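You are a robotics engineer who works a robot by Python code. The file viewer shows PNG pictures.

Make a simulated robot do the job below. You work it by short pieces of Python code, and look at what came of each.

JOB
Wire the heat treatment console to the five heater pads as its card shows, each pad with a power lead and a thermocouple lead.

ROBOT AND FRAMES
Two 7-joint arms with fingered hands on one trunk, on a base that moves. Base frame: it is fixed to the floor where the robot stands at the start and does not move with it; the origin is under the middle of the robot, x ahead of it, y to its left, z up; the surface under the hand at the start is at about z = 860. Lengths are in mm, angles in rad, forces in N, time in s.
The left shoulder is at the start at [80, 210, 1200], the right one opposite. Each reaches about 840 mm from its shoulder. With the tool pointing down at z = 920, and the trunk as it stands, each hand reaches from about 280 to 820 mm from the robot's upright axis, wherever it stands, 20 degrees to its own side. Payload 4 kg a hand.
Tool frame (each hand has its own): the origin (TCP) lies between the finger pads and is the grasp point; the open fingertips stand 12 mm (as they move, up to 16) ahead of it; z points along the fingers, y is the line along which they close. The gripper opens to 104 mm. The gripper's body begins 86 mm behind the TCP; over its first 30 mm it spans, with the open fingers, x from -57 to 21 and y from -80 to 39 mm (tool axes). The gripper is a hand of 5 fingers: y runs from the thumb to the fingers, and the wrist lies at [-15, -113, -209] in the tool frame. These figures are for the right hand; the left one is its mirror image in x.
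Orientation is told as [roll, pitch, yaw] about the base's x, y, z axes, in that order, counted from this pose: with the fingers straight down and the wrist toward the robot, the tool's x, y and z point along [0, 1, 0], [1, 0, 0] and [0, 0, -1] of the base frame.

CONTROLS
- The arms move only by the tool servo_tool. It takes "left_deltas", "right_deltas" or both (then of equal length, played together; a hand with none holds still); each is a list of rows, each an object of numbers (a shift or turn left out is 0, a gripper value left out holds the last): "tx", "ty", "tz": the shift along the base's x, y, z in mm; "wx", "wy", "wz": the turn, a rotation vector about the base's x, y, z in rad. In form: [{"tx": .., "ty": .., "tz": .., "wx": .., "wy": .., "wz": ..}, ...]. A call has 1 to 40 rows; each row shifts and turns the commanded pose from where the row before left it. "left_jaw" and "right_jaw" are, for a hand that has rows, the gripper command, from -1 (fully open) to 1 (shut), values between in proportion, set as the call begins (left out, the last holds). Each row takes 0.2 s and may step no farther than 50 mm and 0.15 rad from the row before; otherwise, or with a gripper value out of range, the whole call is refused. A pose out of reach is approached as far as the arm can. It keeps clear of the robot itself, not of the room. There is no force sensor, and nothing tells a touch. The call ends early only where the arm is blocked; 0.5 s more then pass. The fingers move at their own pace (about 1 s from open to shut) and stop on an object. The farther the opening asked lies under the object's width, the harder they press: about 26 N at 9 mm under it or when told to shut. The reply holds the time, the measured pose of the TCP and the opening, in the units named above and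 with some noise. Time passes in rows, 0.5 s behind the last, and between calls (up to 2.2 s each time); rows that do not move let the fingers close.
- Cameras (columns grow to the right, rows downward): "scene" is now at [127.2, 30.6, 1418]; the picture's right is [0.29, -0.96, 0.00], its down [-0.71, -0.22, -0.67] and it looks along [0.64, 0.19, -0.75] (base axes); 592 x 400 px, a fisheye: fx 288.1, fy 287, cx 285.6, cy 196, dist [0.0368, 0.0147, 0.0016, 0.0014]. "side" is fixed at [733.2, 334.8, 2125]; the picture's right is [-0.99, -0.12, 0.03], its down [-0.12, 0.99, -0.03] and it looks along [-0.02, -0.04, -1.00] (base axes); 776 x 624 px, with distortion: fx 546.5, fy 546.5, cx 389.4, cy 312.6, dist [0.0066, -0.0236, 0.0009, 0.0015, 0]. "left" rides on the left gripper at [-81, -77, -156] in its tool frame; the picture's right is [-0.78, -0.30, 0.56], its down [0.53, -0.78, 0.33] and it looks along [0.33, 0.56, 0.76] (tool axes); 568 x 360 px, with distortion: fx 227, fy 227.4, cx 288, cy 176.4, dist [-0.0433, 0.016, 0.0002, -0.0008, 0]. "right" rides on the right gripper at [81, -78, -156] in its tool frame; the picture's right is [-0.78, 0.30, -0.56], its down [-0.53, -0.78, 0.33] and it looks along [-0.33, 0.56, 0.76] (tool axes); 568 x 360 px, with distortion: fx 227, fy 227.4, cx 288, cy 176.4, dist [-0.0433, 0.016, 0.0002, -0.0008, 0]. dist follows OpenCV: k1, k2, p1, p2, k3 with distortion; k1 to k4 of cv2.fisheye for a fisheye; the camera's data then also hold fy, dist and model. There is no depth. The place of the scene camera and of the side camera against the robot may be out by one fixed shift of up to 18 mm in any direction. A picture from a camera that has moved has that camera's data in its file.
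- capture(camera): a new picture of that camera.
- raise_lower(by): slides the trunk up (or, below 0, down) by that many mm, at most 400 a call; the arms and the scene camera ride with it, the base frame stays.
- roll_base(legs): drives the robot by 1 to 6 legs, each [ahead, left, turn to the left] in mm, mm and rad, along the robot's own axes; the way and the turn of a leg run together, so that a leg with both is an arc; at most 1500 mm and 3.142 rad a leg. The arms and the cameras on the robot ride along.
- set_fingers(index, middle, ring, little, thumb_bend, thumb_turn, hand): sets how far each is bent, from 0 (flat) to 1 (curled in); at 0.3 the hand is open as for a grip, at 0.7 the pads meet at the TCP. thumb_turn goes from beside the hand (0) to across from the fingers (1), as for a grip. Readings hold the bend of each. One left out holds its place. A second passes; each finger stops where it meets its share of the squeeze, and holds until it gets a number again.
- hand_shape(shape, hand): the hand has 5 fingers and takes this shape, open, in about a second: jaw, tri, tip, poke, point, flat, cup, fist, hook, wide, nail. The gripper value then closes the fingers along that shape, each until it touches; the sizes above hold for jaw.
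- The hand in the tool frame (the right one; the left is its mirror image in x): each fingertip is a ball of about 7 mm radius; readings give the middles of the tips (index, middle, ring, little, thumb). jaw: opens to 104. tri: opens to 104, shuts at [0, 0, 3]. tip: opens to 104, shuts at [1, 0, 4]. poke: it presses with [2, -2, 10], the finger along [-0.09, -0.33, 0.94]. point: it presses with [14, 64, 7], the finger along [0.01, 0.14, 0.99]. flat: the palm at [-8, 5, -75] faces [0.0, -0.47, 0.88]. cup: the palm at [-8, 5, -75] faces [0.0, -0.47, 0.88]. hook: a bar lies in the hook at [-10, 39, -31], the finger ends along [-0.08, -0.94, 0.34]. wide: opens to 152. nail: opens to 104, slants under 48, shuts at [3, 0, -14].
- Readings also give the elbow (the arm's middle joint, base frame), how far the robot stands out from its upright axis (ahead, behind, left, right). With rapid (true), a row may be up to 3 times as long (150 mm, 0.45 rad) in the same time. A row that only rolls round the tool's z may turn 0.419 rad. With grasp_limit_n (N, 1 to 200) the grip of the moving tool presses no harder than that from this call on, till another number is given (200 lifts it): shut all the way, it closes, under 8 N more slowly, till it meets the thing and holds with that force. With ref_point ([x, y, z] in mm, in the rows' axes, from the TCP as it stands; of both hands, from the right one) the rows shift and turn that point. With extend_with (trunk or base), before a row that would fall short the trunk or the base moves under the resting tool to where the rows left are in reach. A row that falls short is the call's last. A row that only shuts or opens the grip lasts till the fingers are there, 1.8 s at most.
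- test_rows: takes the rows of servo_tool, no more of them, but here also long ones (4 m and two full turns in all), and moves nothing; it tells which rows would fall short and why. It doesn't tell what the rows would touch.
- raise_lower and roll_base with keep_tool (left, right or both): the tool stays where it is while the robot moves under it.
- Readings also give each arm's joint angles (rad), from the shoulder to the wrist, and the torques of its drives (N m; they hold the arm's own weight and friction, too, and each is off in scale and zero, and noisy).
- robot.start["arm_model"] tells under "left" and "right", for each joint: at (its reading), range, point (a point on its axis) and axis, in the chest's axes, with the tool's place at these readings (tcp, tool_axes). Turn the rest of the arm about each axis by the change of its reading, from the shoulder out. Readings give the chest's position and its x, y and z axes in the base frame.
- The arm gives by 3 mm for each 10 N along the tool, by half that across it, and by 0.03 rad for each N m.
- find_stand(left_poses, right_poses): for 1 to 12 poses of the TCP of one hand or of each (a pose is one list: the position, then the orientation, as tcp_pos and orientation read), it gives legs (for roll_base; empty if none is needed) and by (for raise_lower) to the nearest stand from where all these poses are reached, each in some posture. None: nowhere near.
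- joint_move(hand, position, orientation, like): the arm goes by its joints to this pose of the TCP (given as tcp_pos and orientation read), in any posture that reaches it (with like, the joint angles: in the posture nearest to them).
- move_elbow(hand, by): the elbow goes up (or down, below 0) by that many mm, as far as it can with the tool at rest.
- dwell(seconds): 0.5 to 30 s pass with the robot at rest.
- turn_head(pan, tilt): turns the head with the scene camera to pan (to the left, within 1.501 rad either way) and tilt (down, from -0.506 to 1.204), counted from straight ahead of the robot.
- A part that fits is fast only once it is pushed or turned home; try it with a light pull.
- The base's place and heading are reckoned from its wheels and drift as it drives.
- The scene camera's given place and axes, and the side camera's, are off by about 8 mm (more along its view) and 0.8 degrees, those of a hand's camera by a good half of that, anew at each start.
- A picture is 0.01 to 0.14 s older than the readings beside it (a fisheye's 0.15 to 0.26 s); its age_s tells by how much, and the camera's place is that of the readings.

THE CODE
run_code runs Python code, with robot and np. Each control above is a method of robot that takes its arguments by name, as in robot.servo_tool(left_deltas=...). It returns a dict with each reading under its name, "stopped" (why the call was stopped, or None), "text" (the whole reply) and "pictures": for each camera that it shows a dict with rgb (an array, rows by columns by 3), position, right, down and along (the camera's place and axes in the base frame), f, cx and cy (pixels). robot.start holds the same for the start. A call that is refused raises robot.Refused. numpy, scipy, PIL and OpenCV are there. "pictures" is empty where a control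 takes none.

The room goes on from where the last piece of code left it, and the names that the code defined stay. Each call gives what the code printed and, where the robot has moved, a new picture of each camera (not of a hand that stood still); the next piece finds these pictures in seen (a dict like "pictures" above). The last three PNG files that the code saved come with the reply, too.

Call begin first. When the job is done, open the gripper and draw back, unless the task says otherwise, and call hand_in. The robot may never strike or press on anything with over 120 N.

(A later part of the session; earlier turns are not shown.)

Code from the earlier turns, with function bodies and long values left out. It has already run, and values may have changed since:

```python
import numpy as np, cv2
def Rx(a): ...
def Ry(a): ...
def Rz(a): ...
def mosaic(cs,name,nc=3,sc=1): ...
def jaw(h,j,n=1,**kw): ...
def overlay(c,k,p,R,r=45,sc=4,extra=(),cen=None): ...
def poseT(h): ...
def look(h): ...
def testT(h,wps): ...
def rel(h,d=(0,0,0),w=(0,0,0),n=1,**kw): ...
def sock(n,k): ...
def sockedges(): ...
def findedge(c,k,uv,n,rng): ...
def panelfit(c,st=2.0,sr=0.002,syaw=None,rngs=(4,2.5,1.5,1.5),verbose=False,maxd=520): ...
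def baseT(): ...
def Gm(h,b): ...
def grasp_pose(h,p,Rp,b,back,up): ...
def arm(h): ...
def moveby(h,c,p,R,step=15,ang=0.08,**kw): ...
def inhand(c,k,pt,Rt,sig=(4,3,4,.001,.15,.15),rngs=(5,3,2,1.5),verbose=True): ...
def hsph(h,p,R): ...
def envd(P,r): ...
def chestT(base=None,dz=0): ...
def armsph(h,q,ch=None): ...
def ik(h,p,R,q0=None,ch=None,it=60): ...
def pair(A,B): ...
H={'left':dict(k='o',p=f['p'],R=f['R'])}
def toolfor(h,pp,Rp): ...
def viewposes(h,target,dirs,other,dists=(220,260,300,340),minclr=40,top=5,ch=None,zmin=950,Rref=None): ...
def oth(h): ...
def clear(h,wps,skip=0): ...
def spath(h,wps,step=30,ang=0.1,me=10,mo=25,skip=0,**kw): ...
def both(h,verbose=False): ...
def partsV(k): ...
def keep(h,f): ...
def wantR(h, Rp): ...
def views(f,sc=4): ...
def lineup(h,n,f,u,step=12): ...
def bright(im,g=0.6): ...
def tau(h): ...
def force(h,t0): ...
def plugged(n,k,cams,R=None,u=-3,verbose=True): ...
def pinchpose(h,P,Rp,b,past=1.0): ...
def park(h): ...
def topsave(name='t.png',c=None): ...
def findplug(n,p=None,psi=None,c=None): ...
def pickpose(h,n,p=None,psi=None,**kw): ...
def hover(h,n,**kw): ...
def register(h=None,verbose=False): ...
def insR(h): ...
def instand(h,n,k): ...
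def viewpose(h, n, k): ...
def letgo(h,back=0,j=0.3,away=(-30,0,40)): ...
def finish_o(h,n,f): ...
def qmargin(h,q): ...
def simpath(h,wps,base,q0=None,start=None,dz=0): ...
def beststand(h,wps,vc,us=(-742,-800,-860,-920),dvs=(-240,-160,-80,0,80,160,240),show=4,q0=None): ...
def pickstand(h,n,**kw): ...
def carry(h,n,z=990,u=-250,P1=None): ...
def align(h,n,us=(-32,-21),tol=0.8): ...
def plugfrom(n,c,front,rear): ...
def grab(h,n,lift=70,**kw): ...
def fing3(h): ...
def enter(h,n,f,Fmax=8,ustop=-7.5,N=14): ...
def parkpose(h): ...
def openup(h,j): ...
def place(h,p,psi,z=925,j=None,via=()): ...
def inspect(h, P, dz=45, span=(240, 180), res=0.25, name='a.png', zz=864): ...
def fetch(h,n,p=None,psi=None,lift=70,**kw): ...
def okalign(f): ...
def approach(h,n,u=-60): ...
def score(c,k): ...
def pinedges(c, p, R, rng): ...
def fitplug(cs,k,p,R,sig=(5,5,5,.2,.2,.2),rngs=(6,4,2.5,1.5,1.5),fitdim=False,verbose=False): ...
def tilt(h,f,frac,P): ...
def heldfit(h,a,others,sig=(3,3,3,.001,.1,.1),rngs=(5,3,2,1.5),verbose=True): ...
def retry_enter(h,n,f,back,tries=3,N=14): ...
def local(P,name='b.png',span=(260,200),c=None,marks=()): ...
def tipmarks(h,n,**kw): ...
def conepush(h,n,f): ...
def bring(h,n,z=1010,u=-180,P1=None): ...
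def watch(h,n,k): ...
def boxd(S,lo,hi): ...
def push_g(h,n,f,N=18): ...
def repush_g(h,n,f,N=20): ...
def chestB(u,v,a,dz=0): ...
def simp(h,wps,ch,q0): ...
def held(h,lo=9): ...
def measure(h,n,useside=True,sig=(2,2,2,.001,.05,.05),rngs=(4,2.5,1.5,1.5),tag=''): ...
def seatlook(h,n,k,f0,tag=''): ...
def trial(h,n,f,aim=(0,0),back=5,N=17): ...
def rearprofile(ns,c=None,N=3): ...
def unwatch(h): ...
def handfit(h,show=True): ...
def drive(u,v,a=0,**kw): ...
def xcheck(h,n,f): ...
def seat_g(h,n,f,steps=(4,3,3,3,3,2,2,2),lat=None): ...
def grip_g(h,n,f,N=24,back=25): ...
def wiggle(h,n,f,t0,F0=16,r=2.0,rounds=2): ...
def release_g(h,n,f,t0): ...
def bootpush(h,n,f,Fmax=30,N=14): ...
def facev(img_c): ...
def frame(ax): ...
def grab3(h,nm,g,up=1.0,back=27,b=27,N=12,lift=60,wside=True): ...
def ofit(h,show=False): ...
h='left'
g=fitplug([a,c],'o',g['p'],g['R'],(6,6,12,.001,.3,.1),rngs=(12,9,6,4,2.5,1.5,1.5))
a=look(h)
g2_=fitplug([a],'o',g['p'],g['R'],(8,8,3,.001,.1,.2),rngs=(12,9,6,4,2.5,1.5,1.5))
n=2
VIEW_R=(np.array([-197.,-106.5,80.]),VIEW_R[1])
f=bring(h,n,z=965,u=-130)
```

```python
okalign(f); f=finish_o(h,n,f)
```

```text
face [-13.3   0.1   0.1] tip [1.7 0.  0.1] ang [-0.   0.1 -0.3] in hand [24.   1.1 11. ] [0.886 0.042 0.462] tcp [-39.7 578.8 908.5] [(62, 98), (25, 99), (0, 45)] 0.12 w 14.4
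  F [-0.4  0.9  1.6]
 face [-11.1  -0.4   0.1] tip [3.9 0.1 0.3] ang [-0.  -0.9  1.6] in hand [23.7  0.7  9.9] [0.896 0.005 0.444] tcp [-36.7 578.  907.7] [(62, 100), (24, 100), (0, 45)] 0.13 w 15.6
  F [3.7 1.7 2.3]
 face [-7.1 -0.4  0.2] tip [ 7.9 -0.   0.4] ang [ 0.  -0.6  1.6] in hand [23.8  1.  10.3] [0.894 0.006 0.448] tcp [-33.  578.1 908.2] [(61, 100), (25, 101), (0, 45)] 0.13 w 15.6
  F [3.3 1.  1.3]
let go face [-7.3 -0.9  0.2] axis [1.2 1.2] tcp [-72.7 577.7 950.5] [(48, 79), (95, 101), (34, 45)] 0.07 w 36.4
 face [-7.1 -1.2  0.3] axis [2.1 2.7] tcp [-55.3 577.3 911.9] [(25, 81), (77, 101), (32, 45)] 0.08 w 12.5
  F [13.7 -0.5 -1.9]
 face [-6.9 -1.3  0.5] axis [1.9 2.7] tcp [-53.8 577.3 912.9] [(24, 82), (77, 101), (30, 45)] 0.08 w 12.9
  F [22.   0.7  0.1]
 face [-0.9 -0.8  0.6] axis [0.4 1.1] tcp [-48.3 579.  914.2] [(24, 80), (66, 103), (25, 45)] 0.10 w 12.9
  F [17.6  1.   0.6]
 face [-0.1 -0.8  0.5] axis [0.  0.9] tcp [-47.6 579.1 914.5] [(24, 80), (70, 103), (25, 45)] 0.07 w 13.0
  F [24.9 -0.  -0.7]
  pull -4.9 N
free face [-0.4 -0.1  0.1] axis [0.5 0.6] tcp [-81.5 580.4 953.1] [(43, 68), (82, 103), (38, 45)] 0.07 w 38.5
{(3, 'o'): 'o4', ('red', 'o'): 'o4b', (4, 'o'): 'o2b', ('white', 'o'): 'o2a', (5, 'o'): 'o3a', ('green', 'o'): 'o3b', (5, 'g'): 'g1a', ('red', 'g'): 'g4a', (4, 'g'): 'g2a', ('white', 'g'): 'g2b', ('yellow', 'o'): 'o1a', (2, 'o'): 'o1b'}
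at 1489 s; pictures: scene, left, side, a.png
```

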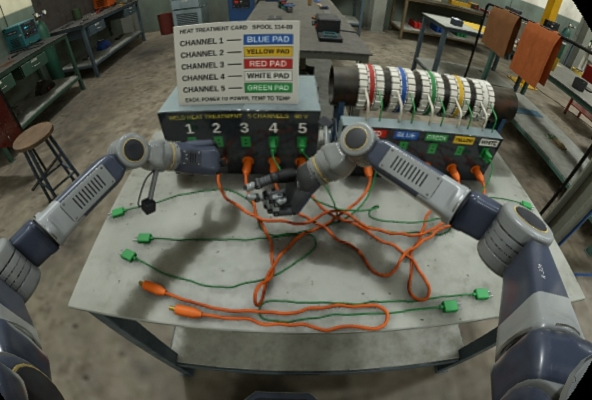

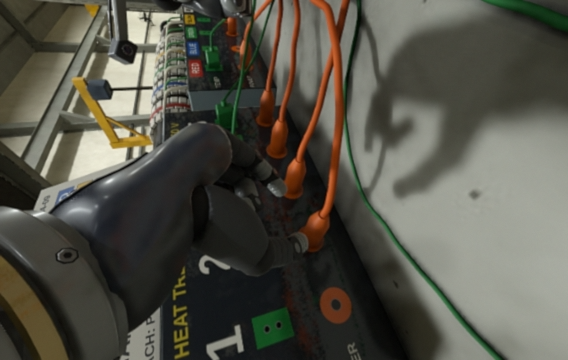

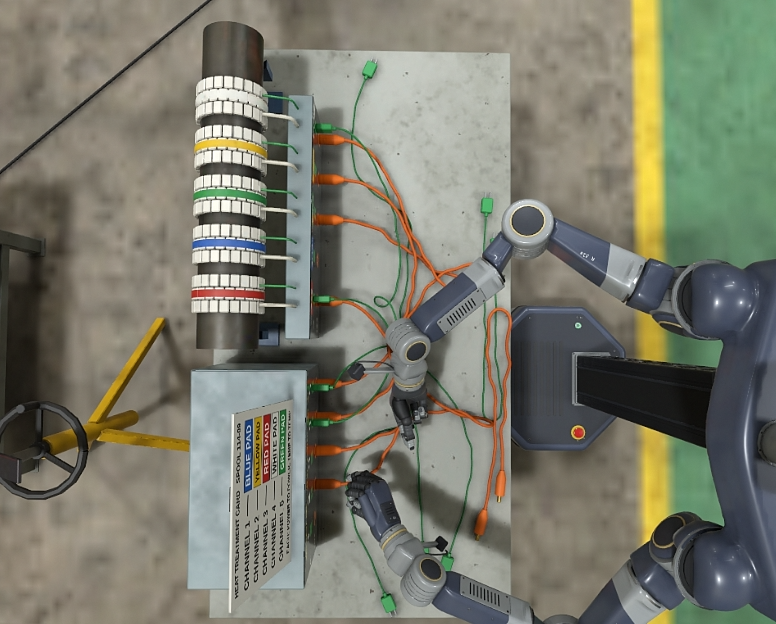

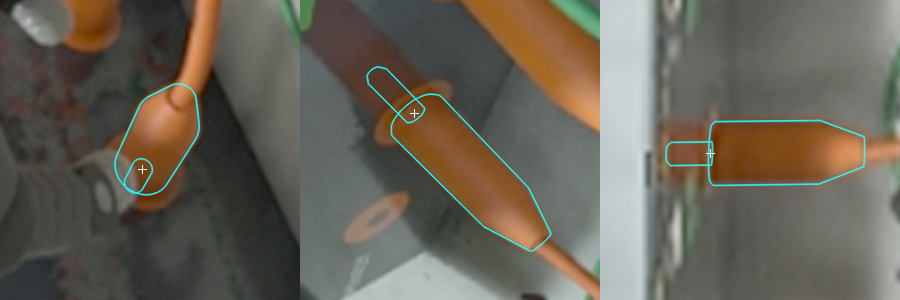

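```python
park('right'); park('left'); h='left'
findplug('o5b',(-364,700),80); findplug('o5a',(-410,612),88)
st=pickstand(h,'o5b',b=np.radians(19),back=30,up=2.6); drive(*st); register(h); topsave()
local((-385,520),span=(520,180),marks=tipmarks(h,'o5b'))
```

```text
path err left [-2.992 -1.278  2.4  ] [ 0.005  0.002 -0.003]
o5b at [-363.6  697.4  871. ] psi 75 [(43, 45)] 0.09
o5a at [-411.   612.6  871. ] psi 84 [(43, 44)] 0.09
  stand -920 435 margin 0.44 [ 0.89  1.35 -1.84  1.69  0.61 -1.04  0.77]
  stand -920 355 margin 0.48 [ 1.11  1.28 -1.77  1.65  0.67 -0.93  0.47]
base [-919.  434.] -0.01 
panelfit: nothing
panelfit: nothing
register failed
at 1499 s; pictures: scene, right, left, side, t.png, b.png
```

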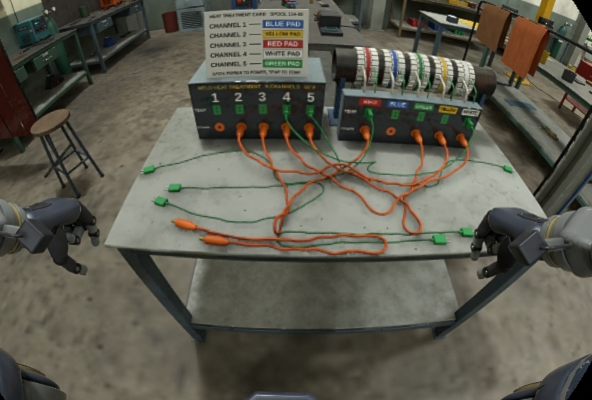

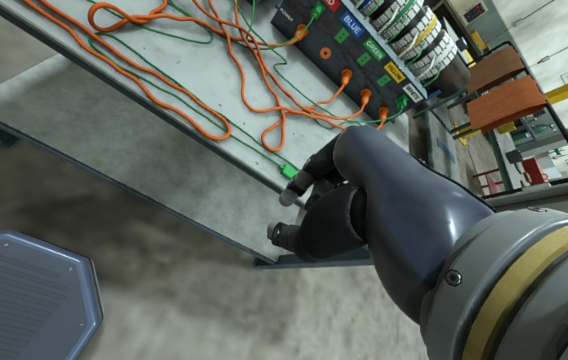

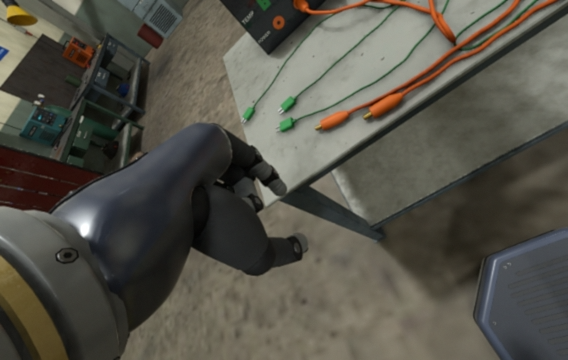

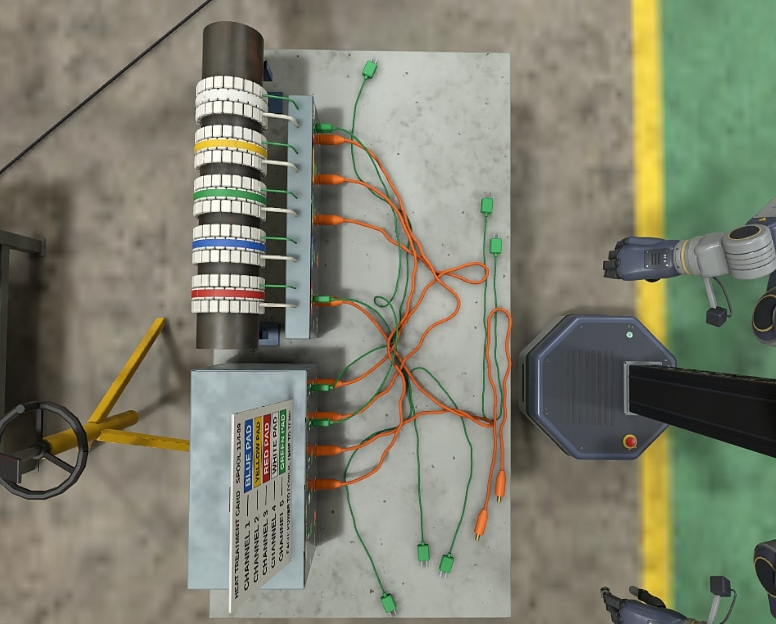

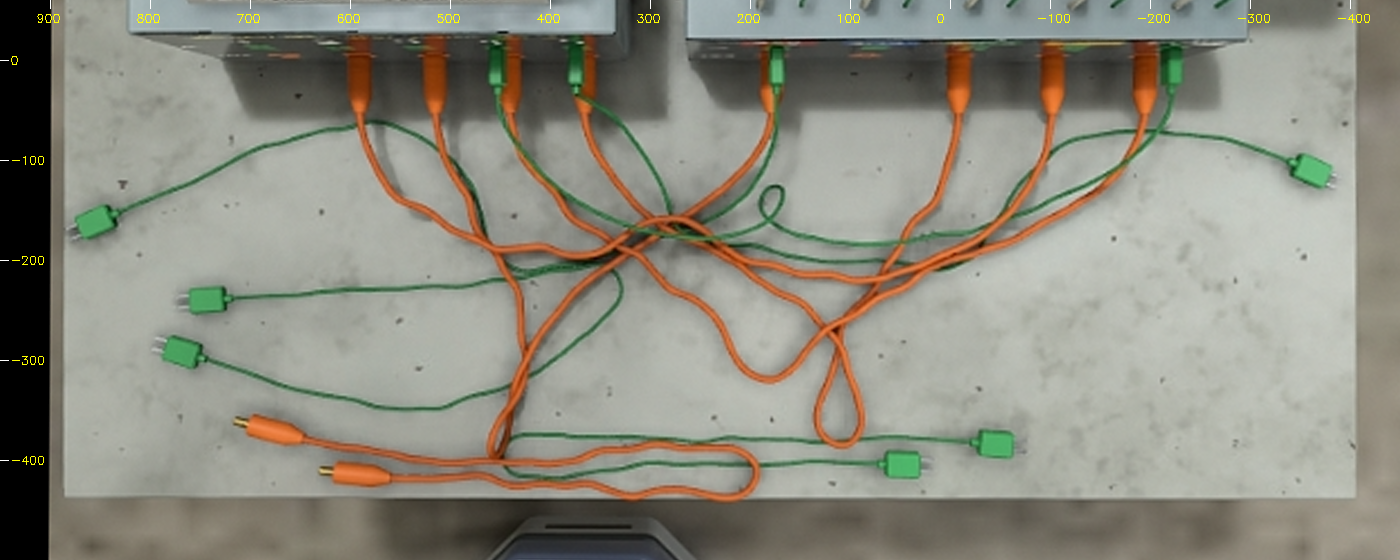

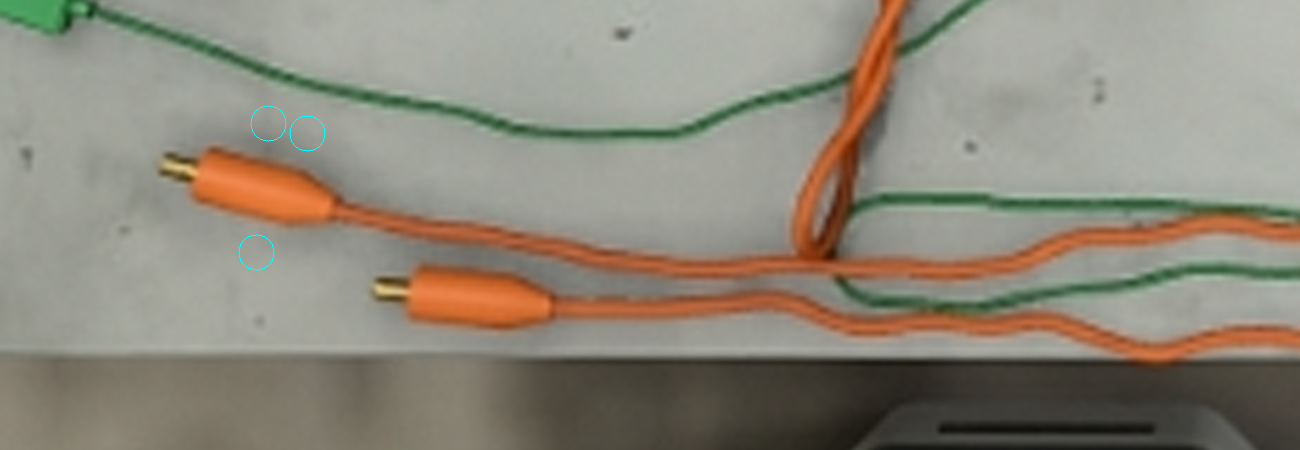

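```python
kw=dict(b=np.radians(19),back=29,up=2.5,N=10)
hover(h,'o5b',**kw); grab(h,'o5b',lift=50,**kw); ofit(h,True)
```

```text
left q [0.911, 1.365, -1.682, 1.756, 0.691, -1.168, 0.66] elbow [-674.  884. 1140.] wrist [-499.  642. 1124.] tcp [-372.4  669.4  920.1]
  own view [-364.4  698.1  871. ] 75.5 [(89, 93)] 0.11
  own view [-364.6  696.   871. ] 75.0 [(96, 101)] 0.27
  tcp off [0.3 1.  1.3] in hand [25.2  0.2 12.6]
   tri 18.5 [-8.0, 16.3, 4.1] [9.1, 15.1, 4.0] [-0.2, -16.1, 2.7]
   tri 18.4 [-8.7, 15.2, 3.4] [9.1, 15.1, 4.0] [0.5, -17.9, 3.0]
   in hand [24.6 -0.5 13.7] [0.93 0.03 0.37] [(65, 96)] 0.15 ray corr -8.4 tips along [-34. -18. -27.] above axis [-2.7  3.4  0.7] w 18.4
at 1511 s; pictures: scene, left, side, a.png, b.png
```

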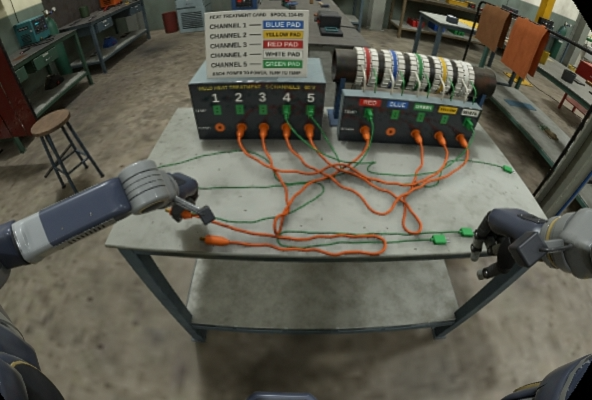

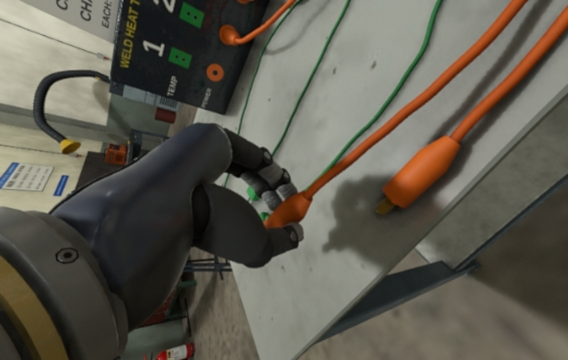

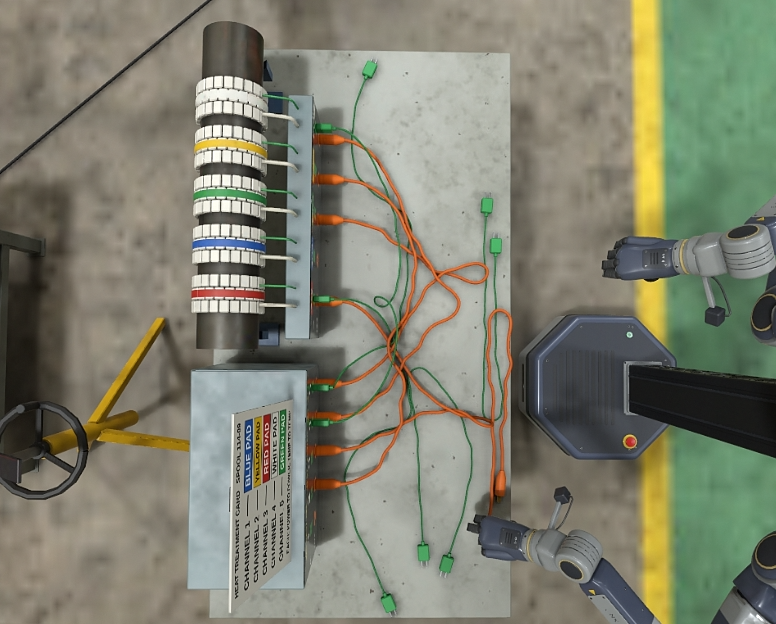

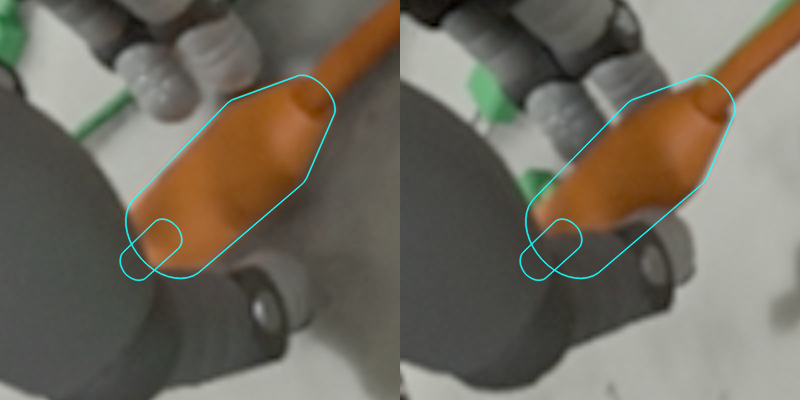

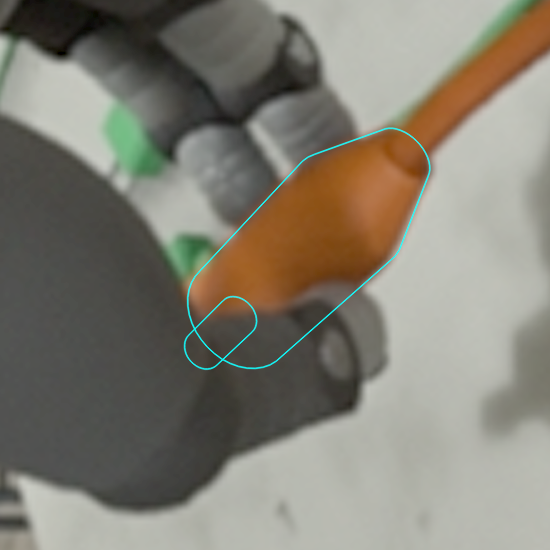

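```python
def step(h,P,ps,roll=0,show=True,step=15):
    spath(h,[toolfor(h,np.array(P,float),Rz(np.radians(ps))@Rx(np.radians(roll)))],step,0.06); held(h)
    (ofit if H[h]['k']=='o' else handfit)(h,show)
step(h,(-345,685,1000),72); step(h,(-240,655,1010),55)
drive(-800,400,keep_tool=h); register('right'); held(h)
step(h,(-165,560,1040),35); topsave()
```

```text
in hand [23.7 -0.  13.7] [0.92 0.04 0.38] [(65, 95)] 0.13 ray corr -9.8 tips along [-33. -17. -26.] above axis [-2.6  3.6  0.7] w 15.8
   in hand [24.2 -0.6 13.4] [0.93 0.02 0.37] [(64, 96)] 0.13 ray corr -9.8 tips along [-34. -17. -26.] above axis [-2.7  3.3  0.8] w 15.8
base [-801.  399.] -0.01 
registered right [-0.3 -1.8] 3.7 256
path err left [3.939 0.539 0.907] [ 0.    -0.    -0.003]
   in hand [24.2  1.  13.5] [0.93 0.08 0.35] [(58, 94)] 0.13 ray corr -10.3 tips along [-33. -17. -28.] above axis [-2.2  3.1  0.7] w 17.1
at 1520 s; pictures: scene, right, left, side, b.png, t.png
```

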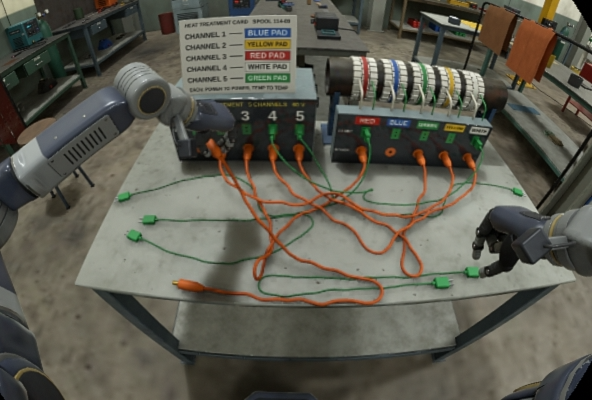

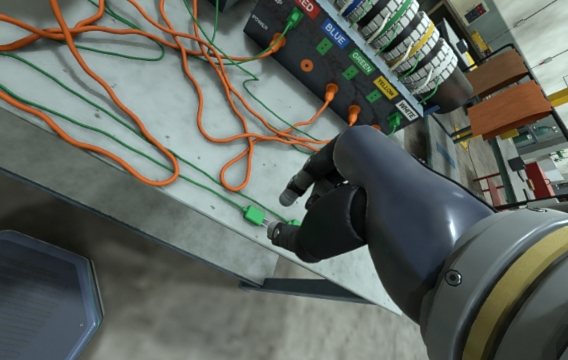

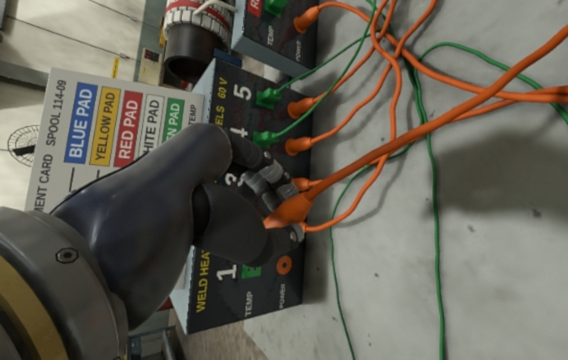

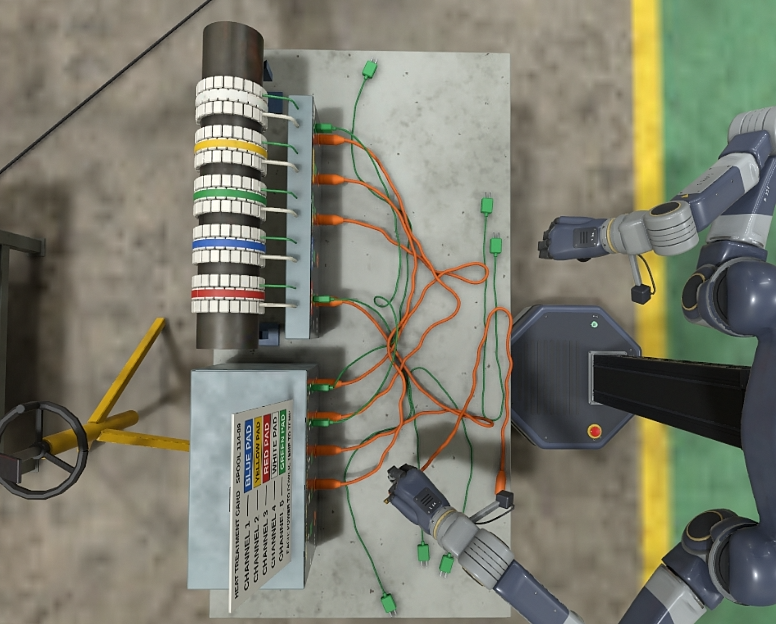

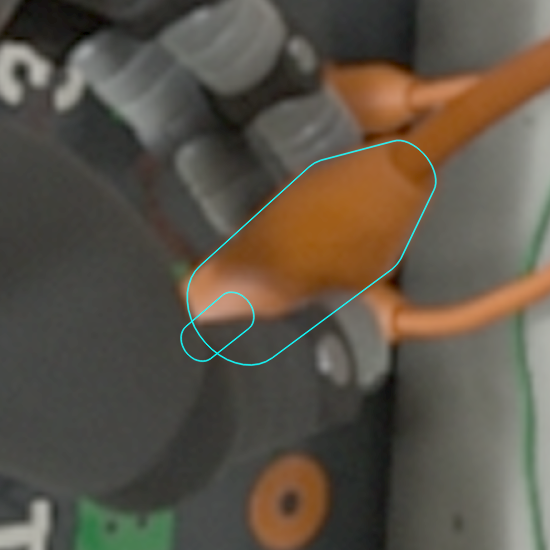

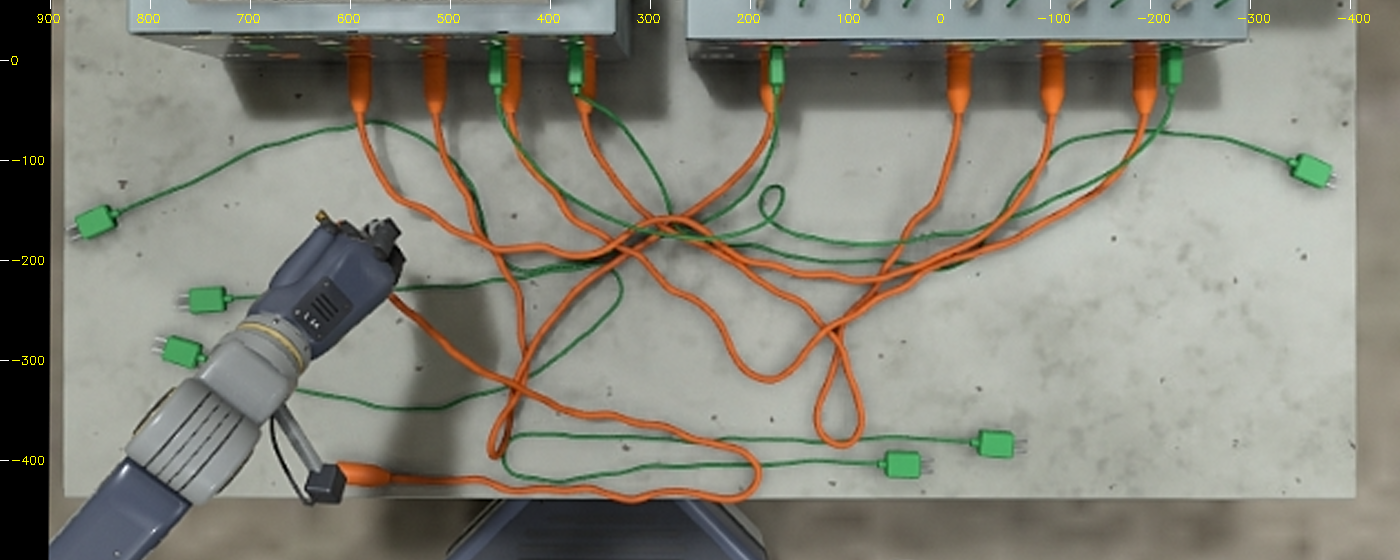

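```python
def step(h,P,ps,roll=0,pitch=0,show=True,step=15):
    spath(h,[toolfor(h,np.array(P,float),Rz(np.radians(ps))@Ry(np.radians(-pitch))@Rx(np.radians(roll)))],step,0.06); held(h)
    (ofit if H[h]['k']=='o' else handfit)(h,show)
step(h,(-110,560,1100),35,pitch=18); step(h,(-70,520,1160),30,pitch=30); topsave(); arm(h)
```

```text
in hand [23.4  0.1 14.2] [0.93 0.03 0.37] [(66, 97)] 0.23 ray corr -7.8 tips along [-32. -17. -28.] above axis [-1.2  4.3  1.7] w 16.3
   in hand [24.1  0.4 14.3] [0.92 0.05 0.39] [(64, 95)] 0.18 ray corr -7.9 tips along [-33. -19. -27.] above axis [-2.3  3.5  0.4] w 16.6
left q [0.499, 1.756, -1.445, 1.325, 1.007, -0.901, -0.274] elbow [-472.  762. 1245.] wrist [-293.  525. 1292.] tcp [ -96.   508.  1152.4]
at 1523 s; pictures: scene, left, side, b.png, t.png
```

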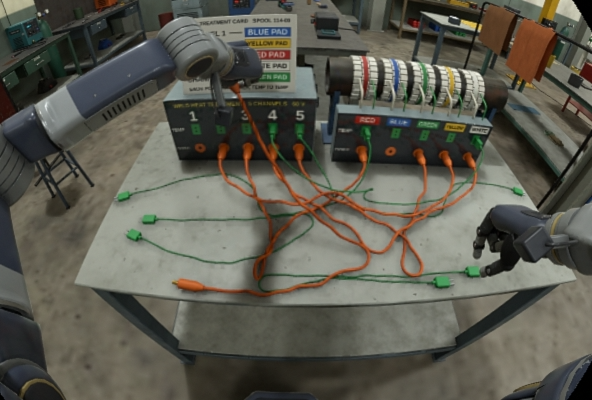

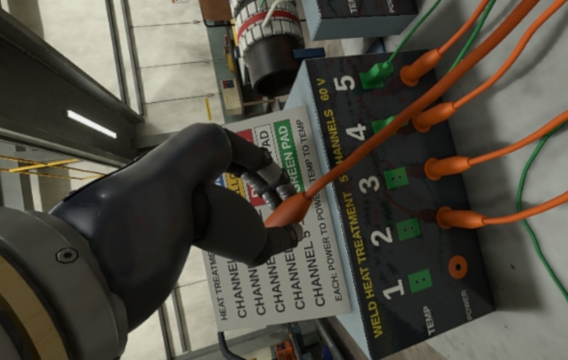

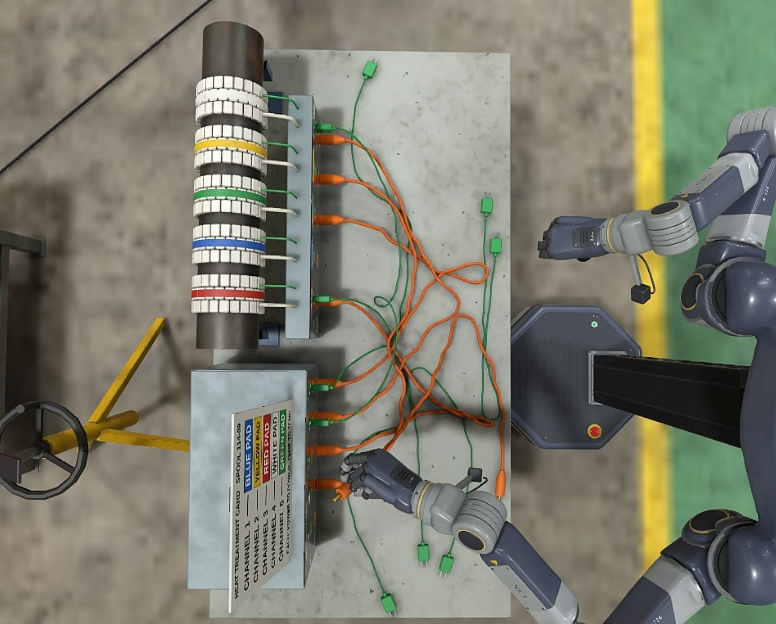

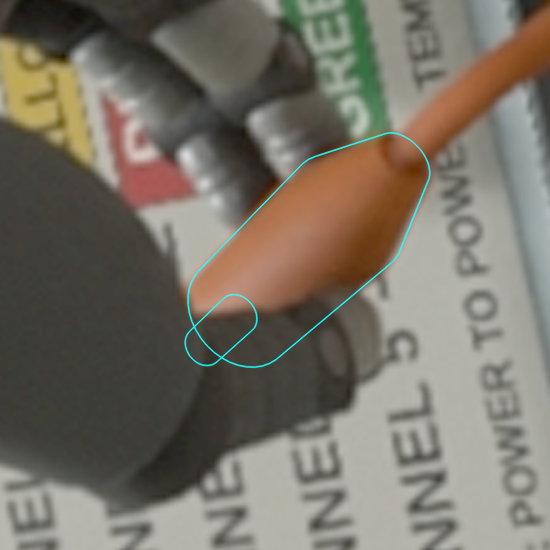

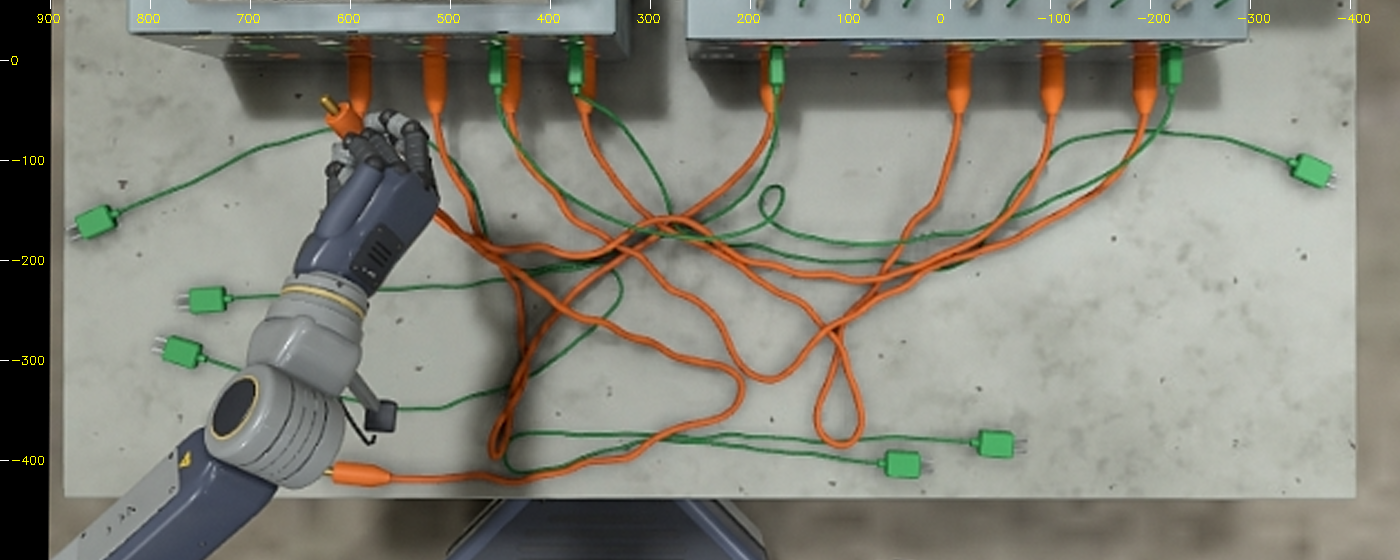

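```python
n='blue'
step(h,(-75,400,1195),15,pitch=35)
drive(-790,200,keep_tool=h); register('right'); held(h)
step(h,(-85,260,1195),0,pitch=35); step(h,(-90,130,1150),-15,pitch=30); topsave(); arm(h)
```

```text
in hand [23.6 -0.1 13.1] [0.93 0.06 0.36] [(63, 95)] 0.17 ray corr -9.9 tips along [-33. -15. -27.] above axis [-2.8  3.3  1.2] w 16.7
base [-790.  196.] -0.00 
registered right [1.7 4.2] 0.7 194
   in hand [23.4  1.2 14.6] [0.92 0.1  0.39] [(60, 96)] 0.23 ray corr -5.0 tips along [-32. -17. -28.] above axis [-0.8  4.9  0.6] w 16.8
   in hand [24.   1.3 15.2] [0.92 0.08 0.38] [(66, 95)] 0.16 ray corr -6.6 tips along [-33. -18. -29.] above axis [-0.4  5.2  1.4] w 16.6
left q [0.298, 1.604, -1.316, 1.162, 1.62, -0.717, -1.227] elbow [-425.  517. 1196.] wrist [-254.  281. 1275.] tcp [-116.7  135.4 1140.5]
at 1536 s; pictures: scene, right, left, side, b.png, t.png
```

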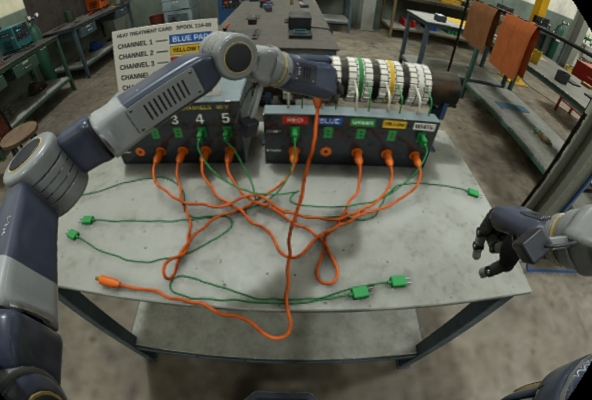

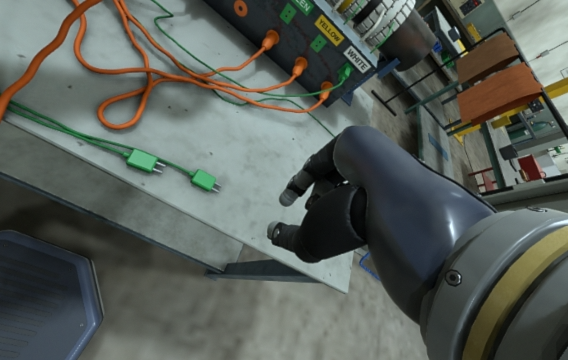

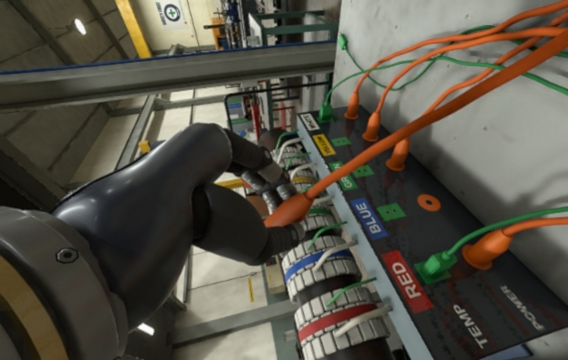

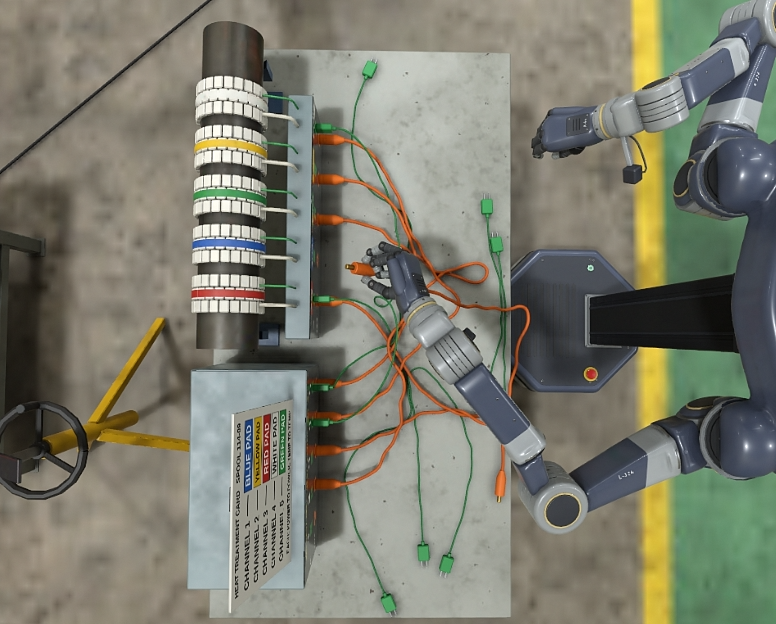

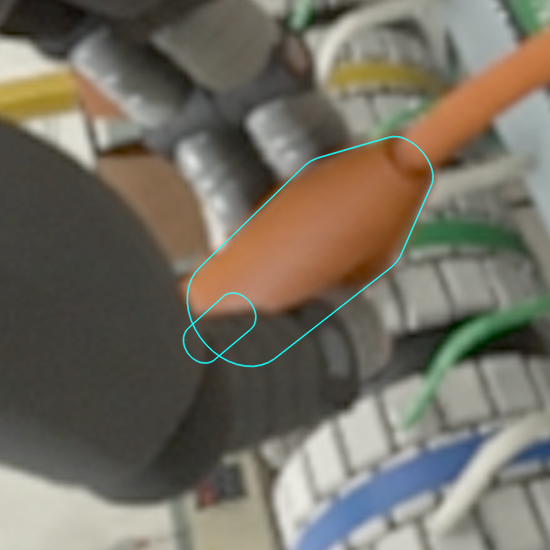

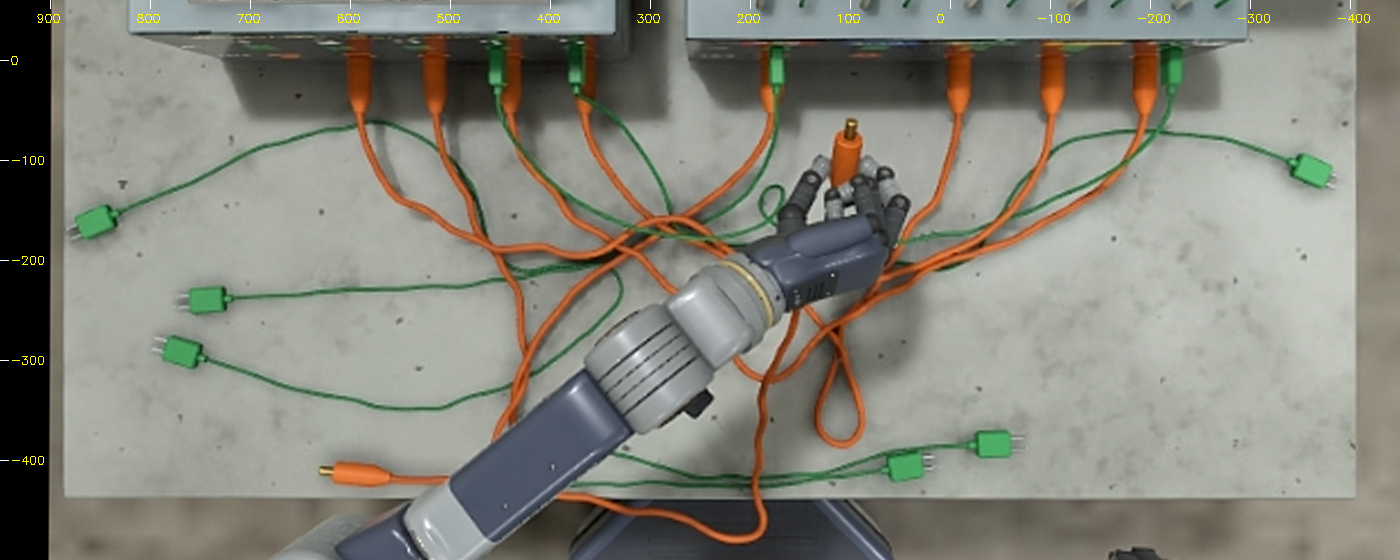

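```python
step(h,(-90,20,1130),-25,pitch=28)
b=baseT()[0]; drive(-770,40,keep_tool=h); register('right'); held(h)
step(h,(-100,-90,1080),-35,pitch=18); step(h,(-110,-160,1035),-40,pitch=8); topsave(); arm(h)
```

```text
in hand [23.9  0.8 14.4] [0.93 0.06 0.37] [(68, 95)] 0.14 ray corr -8.2 tips along [-32. -18. -27.] above axis [-1.5  4.8  1.2] w 17.0
base [-770.   43.] -0.01 
registered left [0.  2.6] -1.1 205
   in hand [24.   1.2 14.4] [0.93 0.07 0.36] [(69, 96)] 0.16 ray corr -7.5 tips along [-32. -17. -28.] above axis [-1.3  4.4  1.3] w 16.9
Traceback (most recent call last):
  File "code159", line 3, in <module>
    step(h,(-100,-90,1080),-35,pitch=18); step(h,(-110,-160,1035),-40,pitch=8); topsave(); arm(h)
                                          ~~~~^^^^^^^^^^^^^^^^^^^^^^^^^^^^^^^^
  File "code157", line 2, in step
    spath(h,[toolfor(h,np.array(P,float),Rz(np.radians(ps))@Ry(np.radians(-pitch))@Rx(np.radians(roll)))],step,0.06); held(h)
    ~~~~~^^^^^^^^^^^^^^^^^^^^^^^^^^^^^^^^^^^^^^^^^^^^^^^^^^^^^^^^^^^^^^^^^^^^^^^^^^^^^^^^^^^^^^^^^^^^^^^^^^^^^^^^^^^
  File "code26", line 17, in spath
    if e<me or o<mo or not t.startswith('every'): raise RuntimeError('path %s: env %.0f other %.0f %s'%(h,e,o,t))
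                                                  ^^^^^^^^^^^^^^^^^^^^^^^^^^^^^^^^^^^^^^^^^^^^^^^^^^^^^^^^^^^^^^^
RuntimeError: path left: env 110 other 228 left hand would fall short: row 2 (row 2: joint 4 at its end (1 is at the shoulder); short by 3.0 mm and 0.017 rad; no clear posture reaches the last pose from here; it does with the base 100.0 mm ahead and 0.0 to the left; it does with the tool turned by [0.035, -0.244, 0.087] rad about the base axes; with extend_with the robot looks for a place from which the rows are in reach)
at 1544 s; pictures: scene, right, left, side, b.png
```

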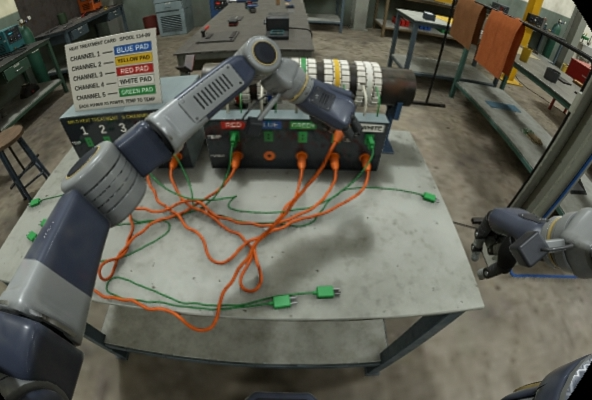

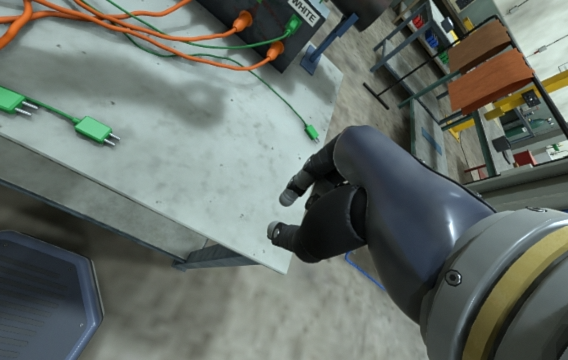

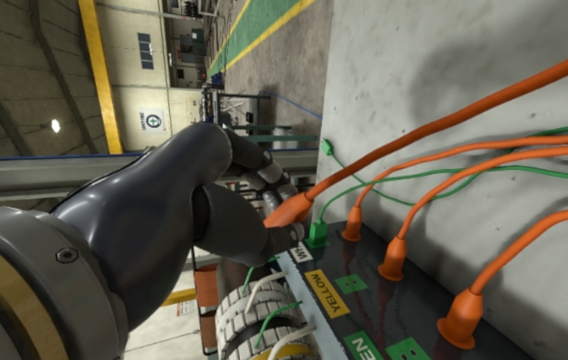

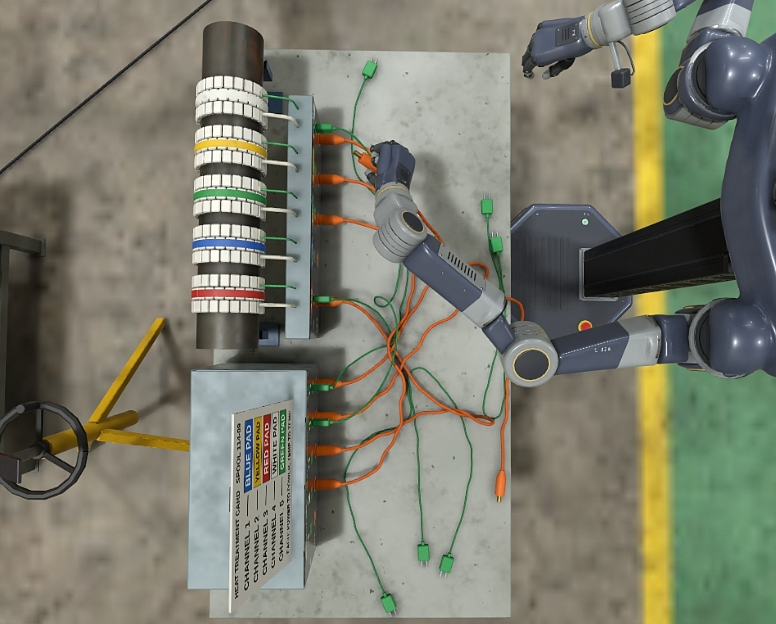

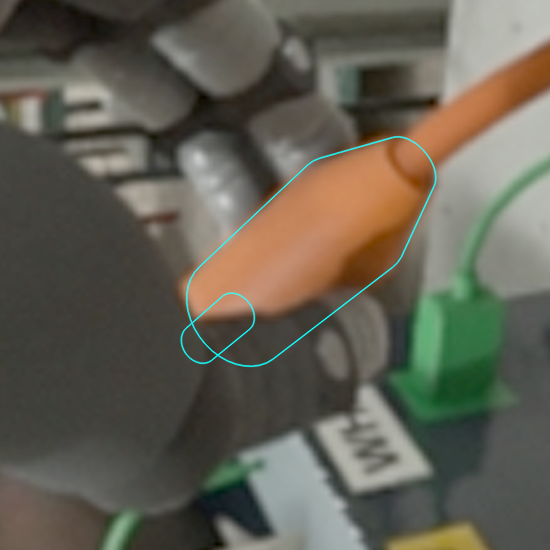

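```python
drive(-765,-100); register('right'); held(h); ofit(h); topsave(); print(poseT(h)[0])
```

```text
base [-766. -103.] -0.00 
panelfit: nothing
register failed
   in hand [24.   1.6 14.4] [0.93 0.08 0.36] [(68, 96)] 0.16 ray corr -6.2 tips along [-33. -17. -28.] above axis [-1.   4.4  1.2] w 16.9
[-119.043 -216.967 1076.7  ]
at 1546 s; pictures: scene, right, left, side, t.png
```

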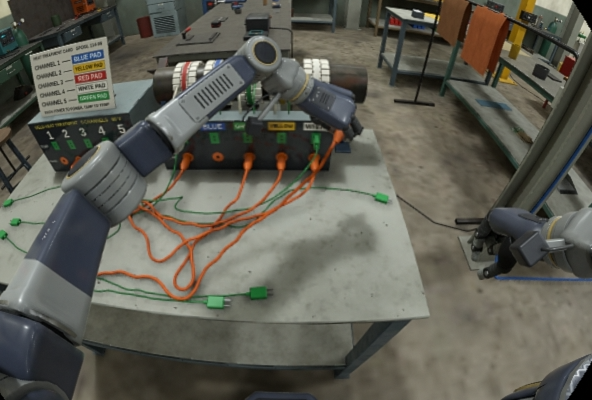

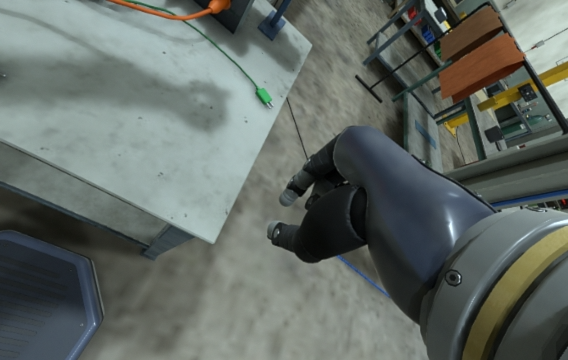

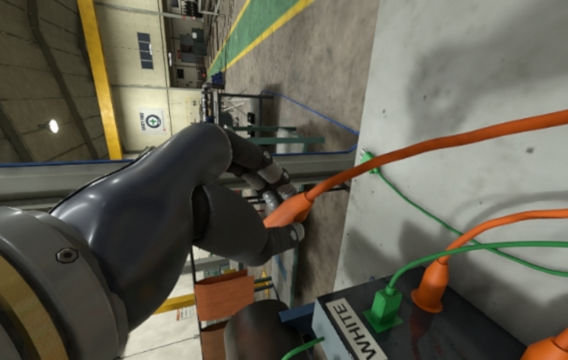

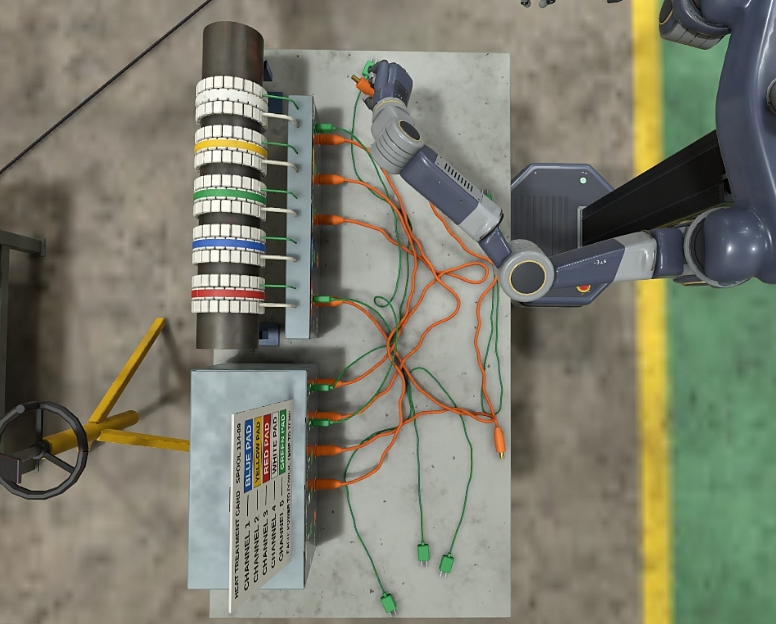

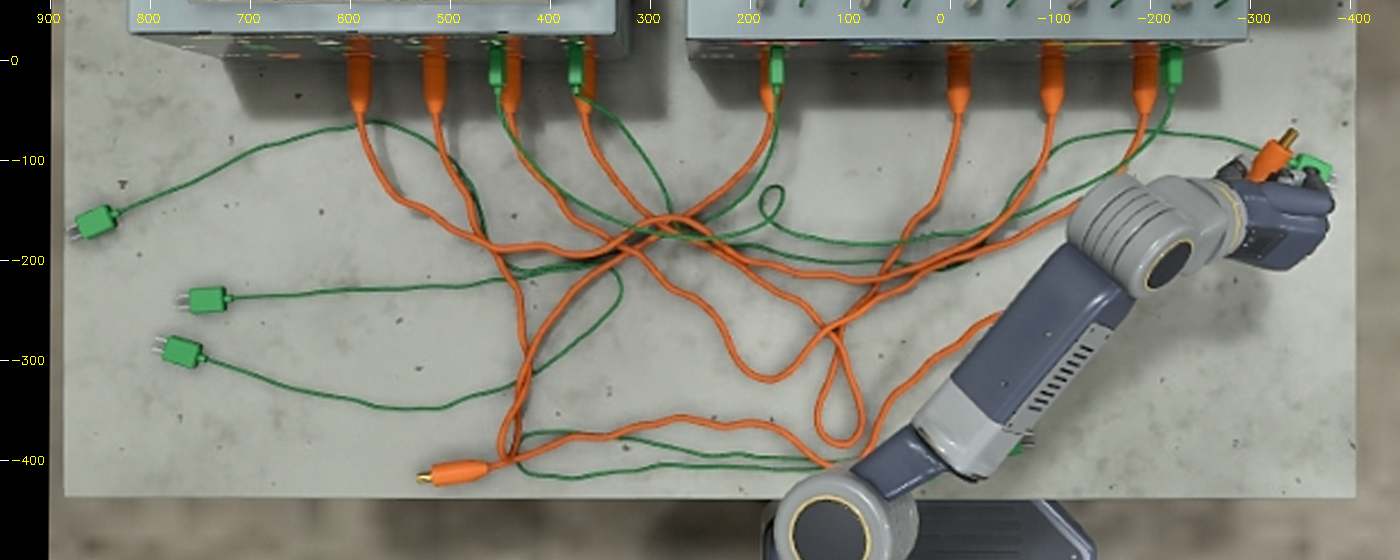

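```python
step(h,(-100,-150,1030),-10,pitch=8); step(h,(-90,-30,1000),15,pitch=0); step(h,(-90,80,975),15); register(h); topsave(); arm(h)
```

```text
in hand [24.3  2.2 15. ] [0.93 0.09 0.36] [(72, 95)] 0.21 ray corr -7.8 tips along [-33. -17. -30.] above axis [-0.9  4.9  2.2] w 18.0
   in hand [25.   3.6 15.8] [0.93 0.14 0.35] [(61, 93)] 0.16 ray corr -7.5 tips along [-33. -18. -31.] above axis [0.2 5.7 1.8] w 17.2
   in hand [24.6  2.5 14.4] [0.94 0.11 0.33] [(72, 95)] 0.16 ray corr -9.3 tips along [-32. -17. -29.] above axis [-0.4  4.8  1.6] w 16.9
registered left [-1.8  2.1] -1.3 154
left q [0.728, 1.428, -1.428, 1.251, 1.567, -0.944, -0.833] elbow [-476.  324. 1153.] wrist [-226.  157. 1185.] tcp [-121.1   77.1  983.5]
at 1553 s; pictures: scene, left, side, b.png, t.png
```

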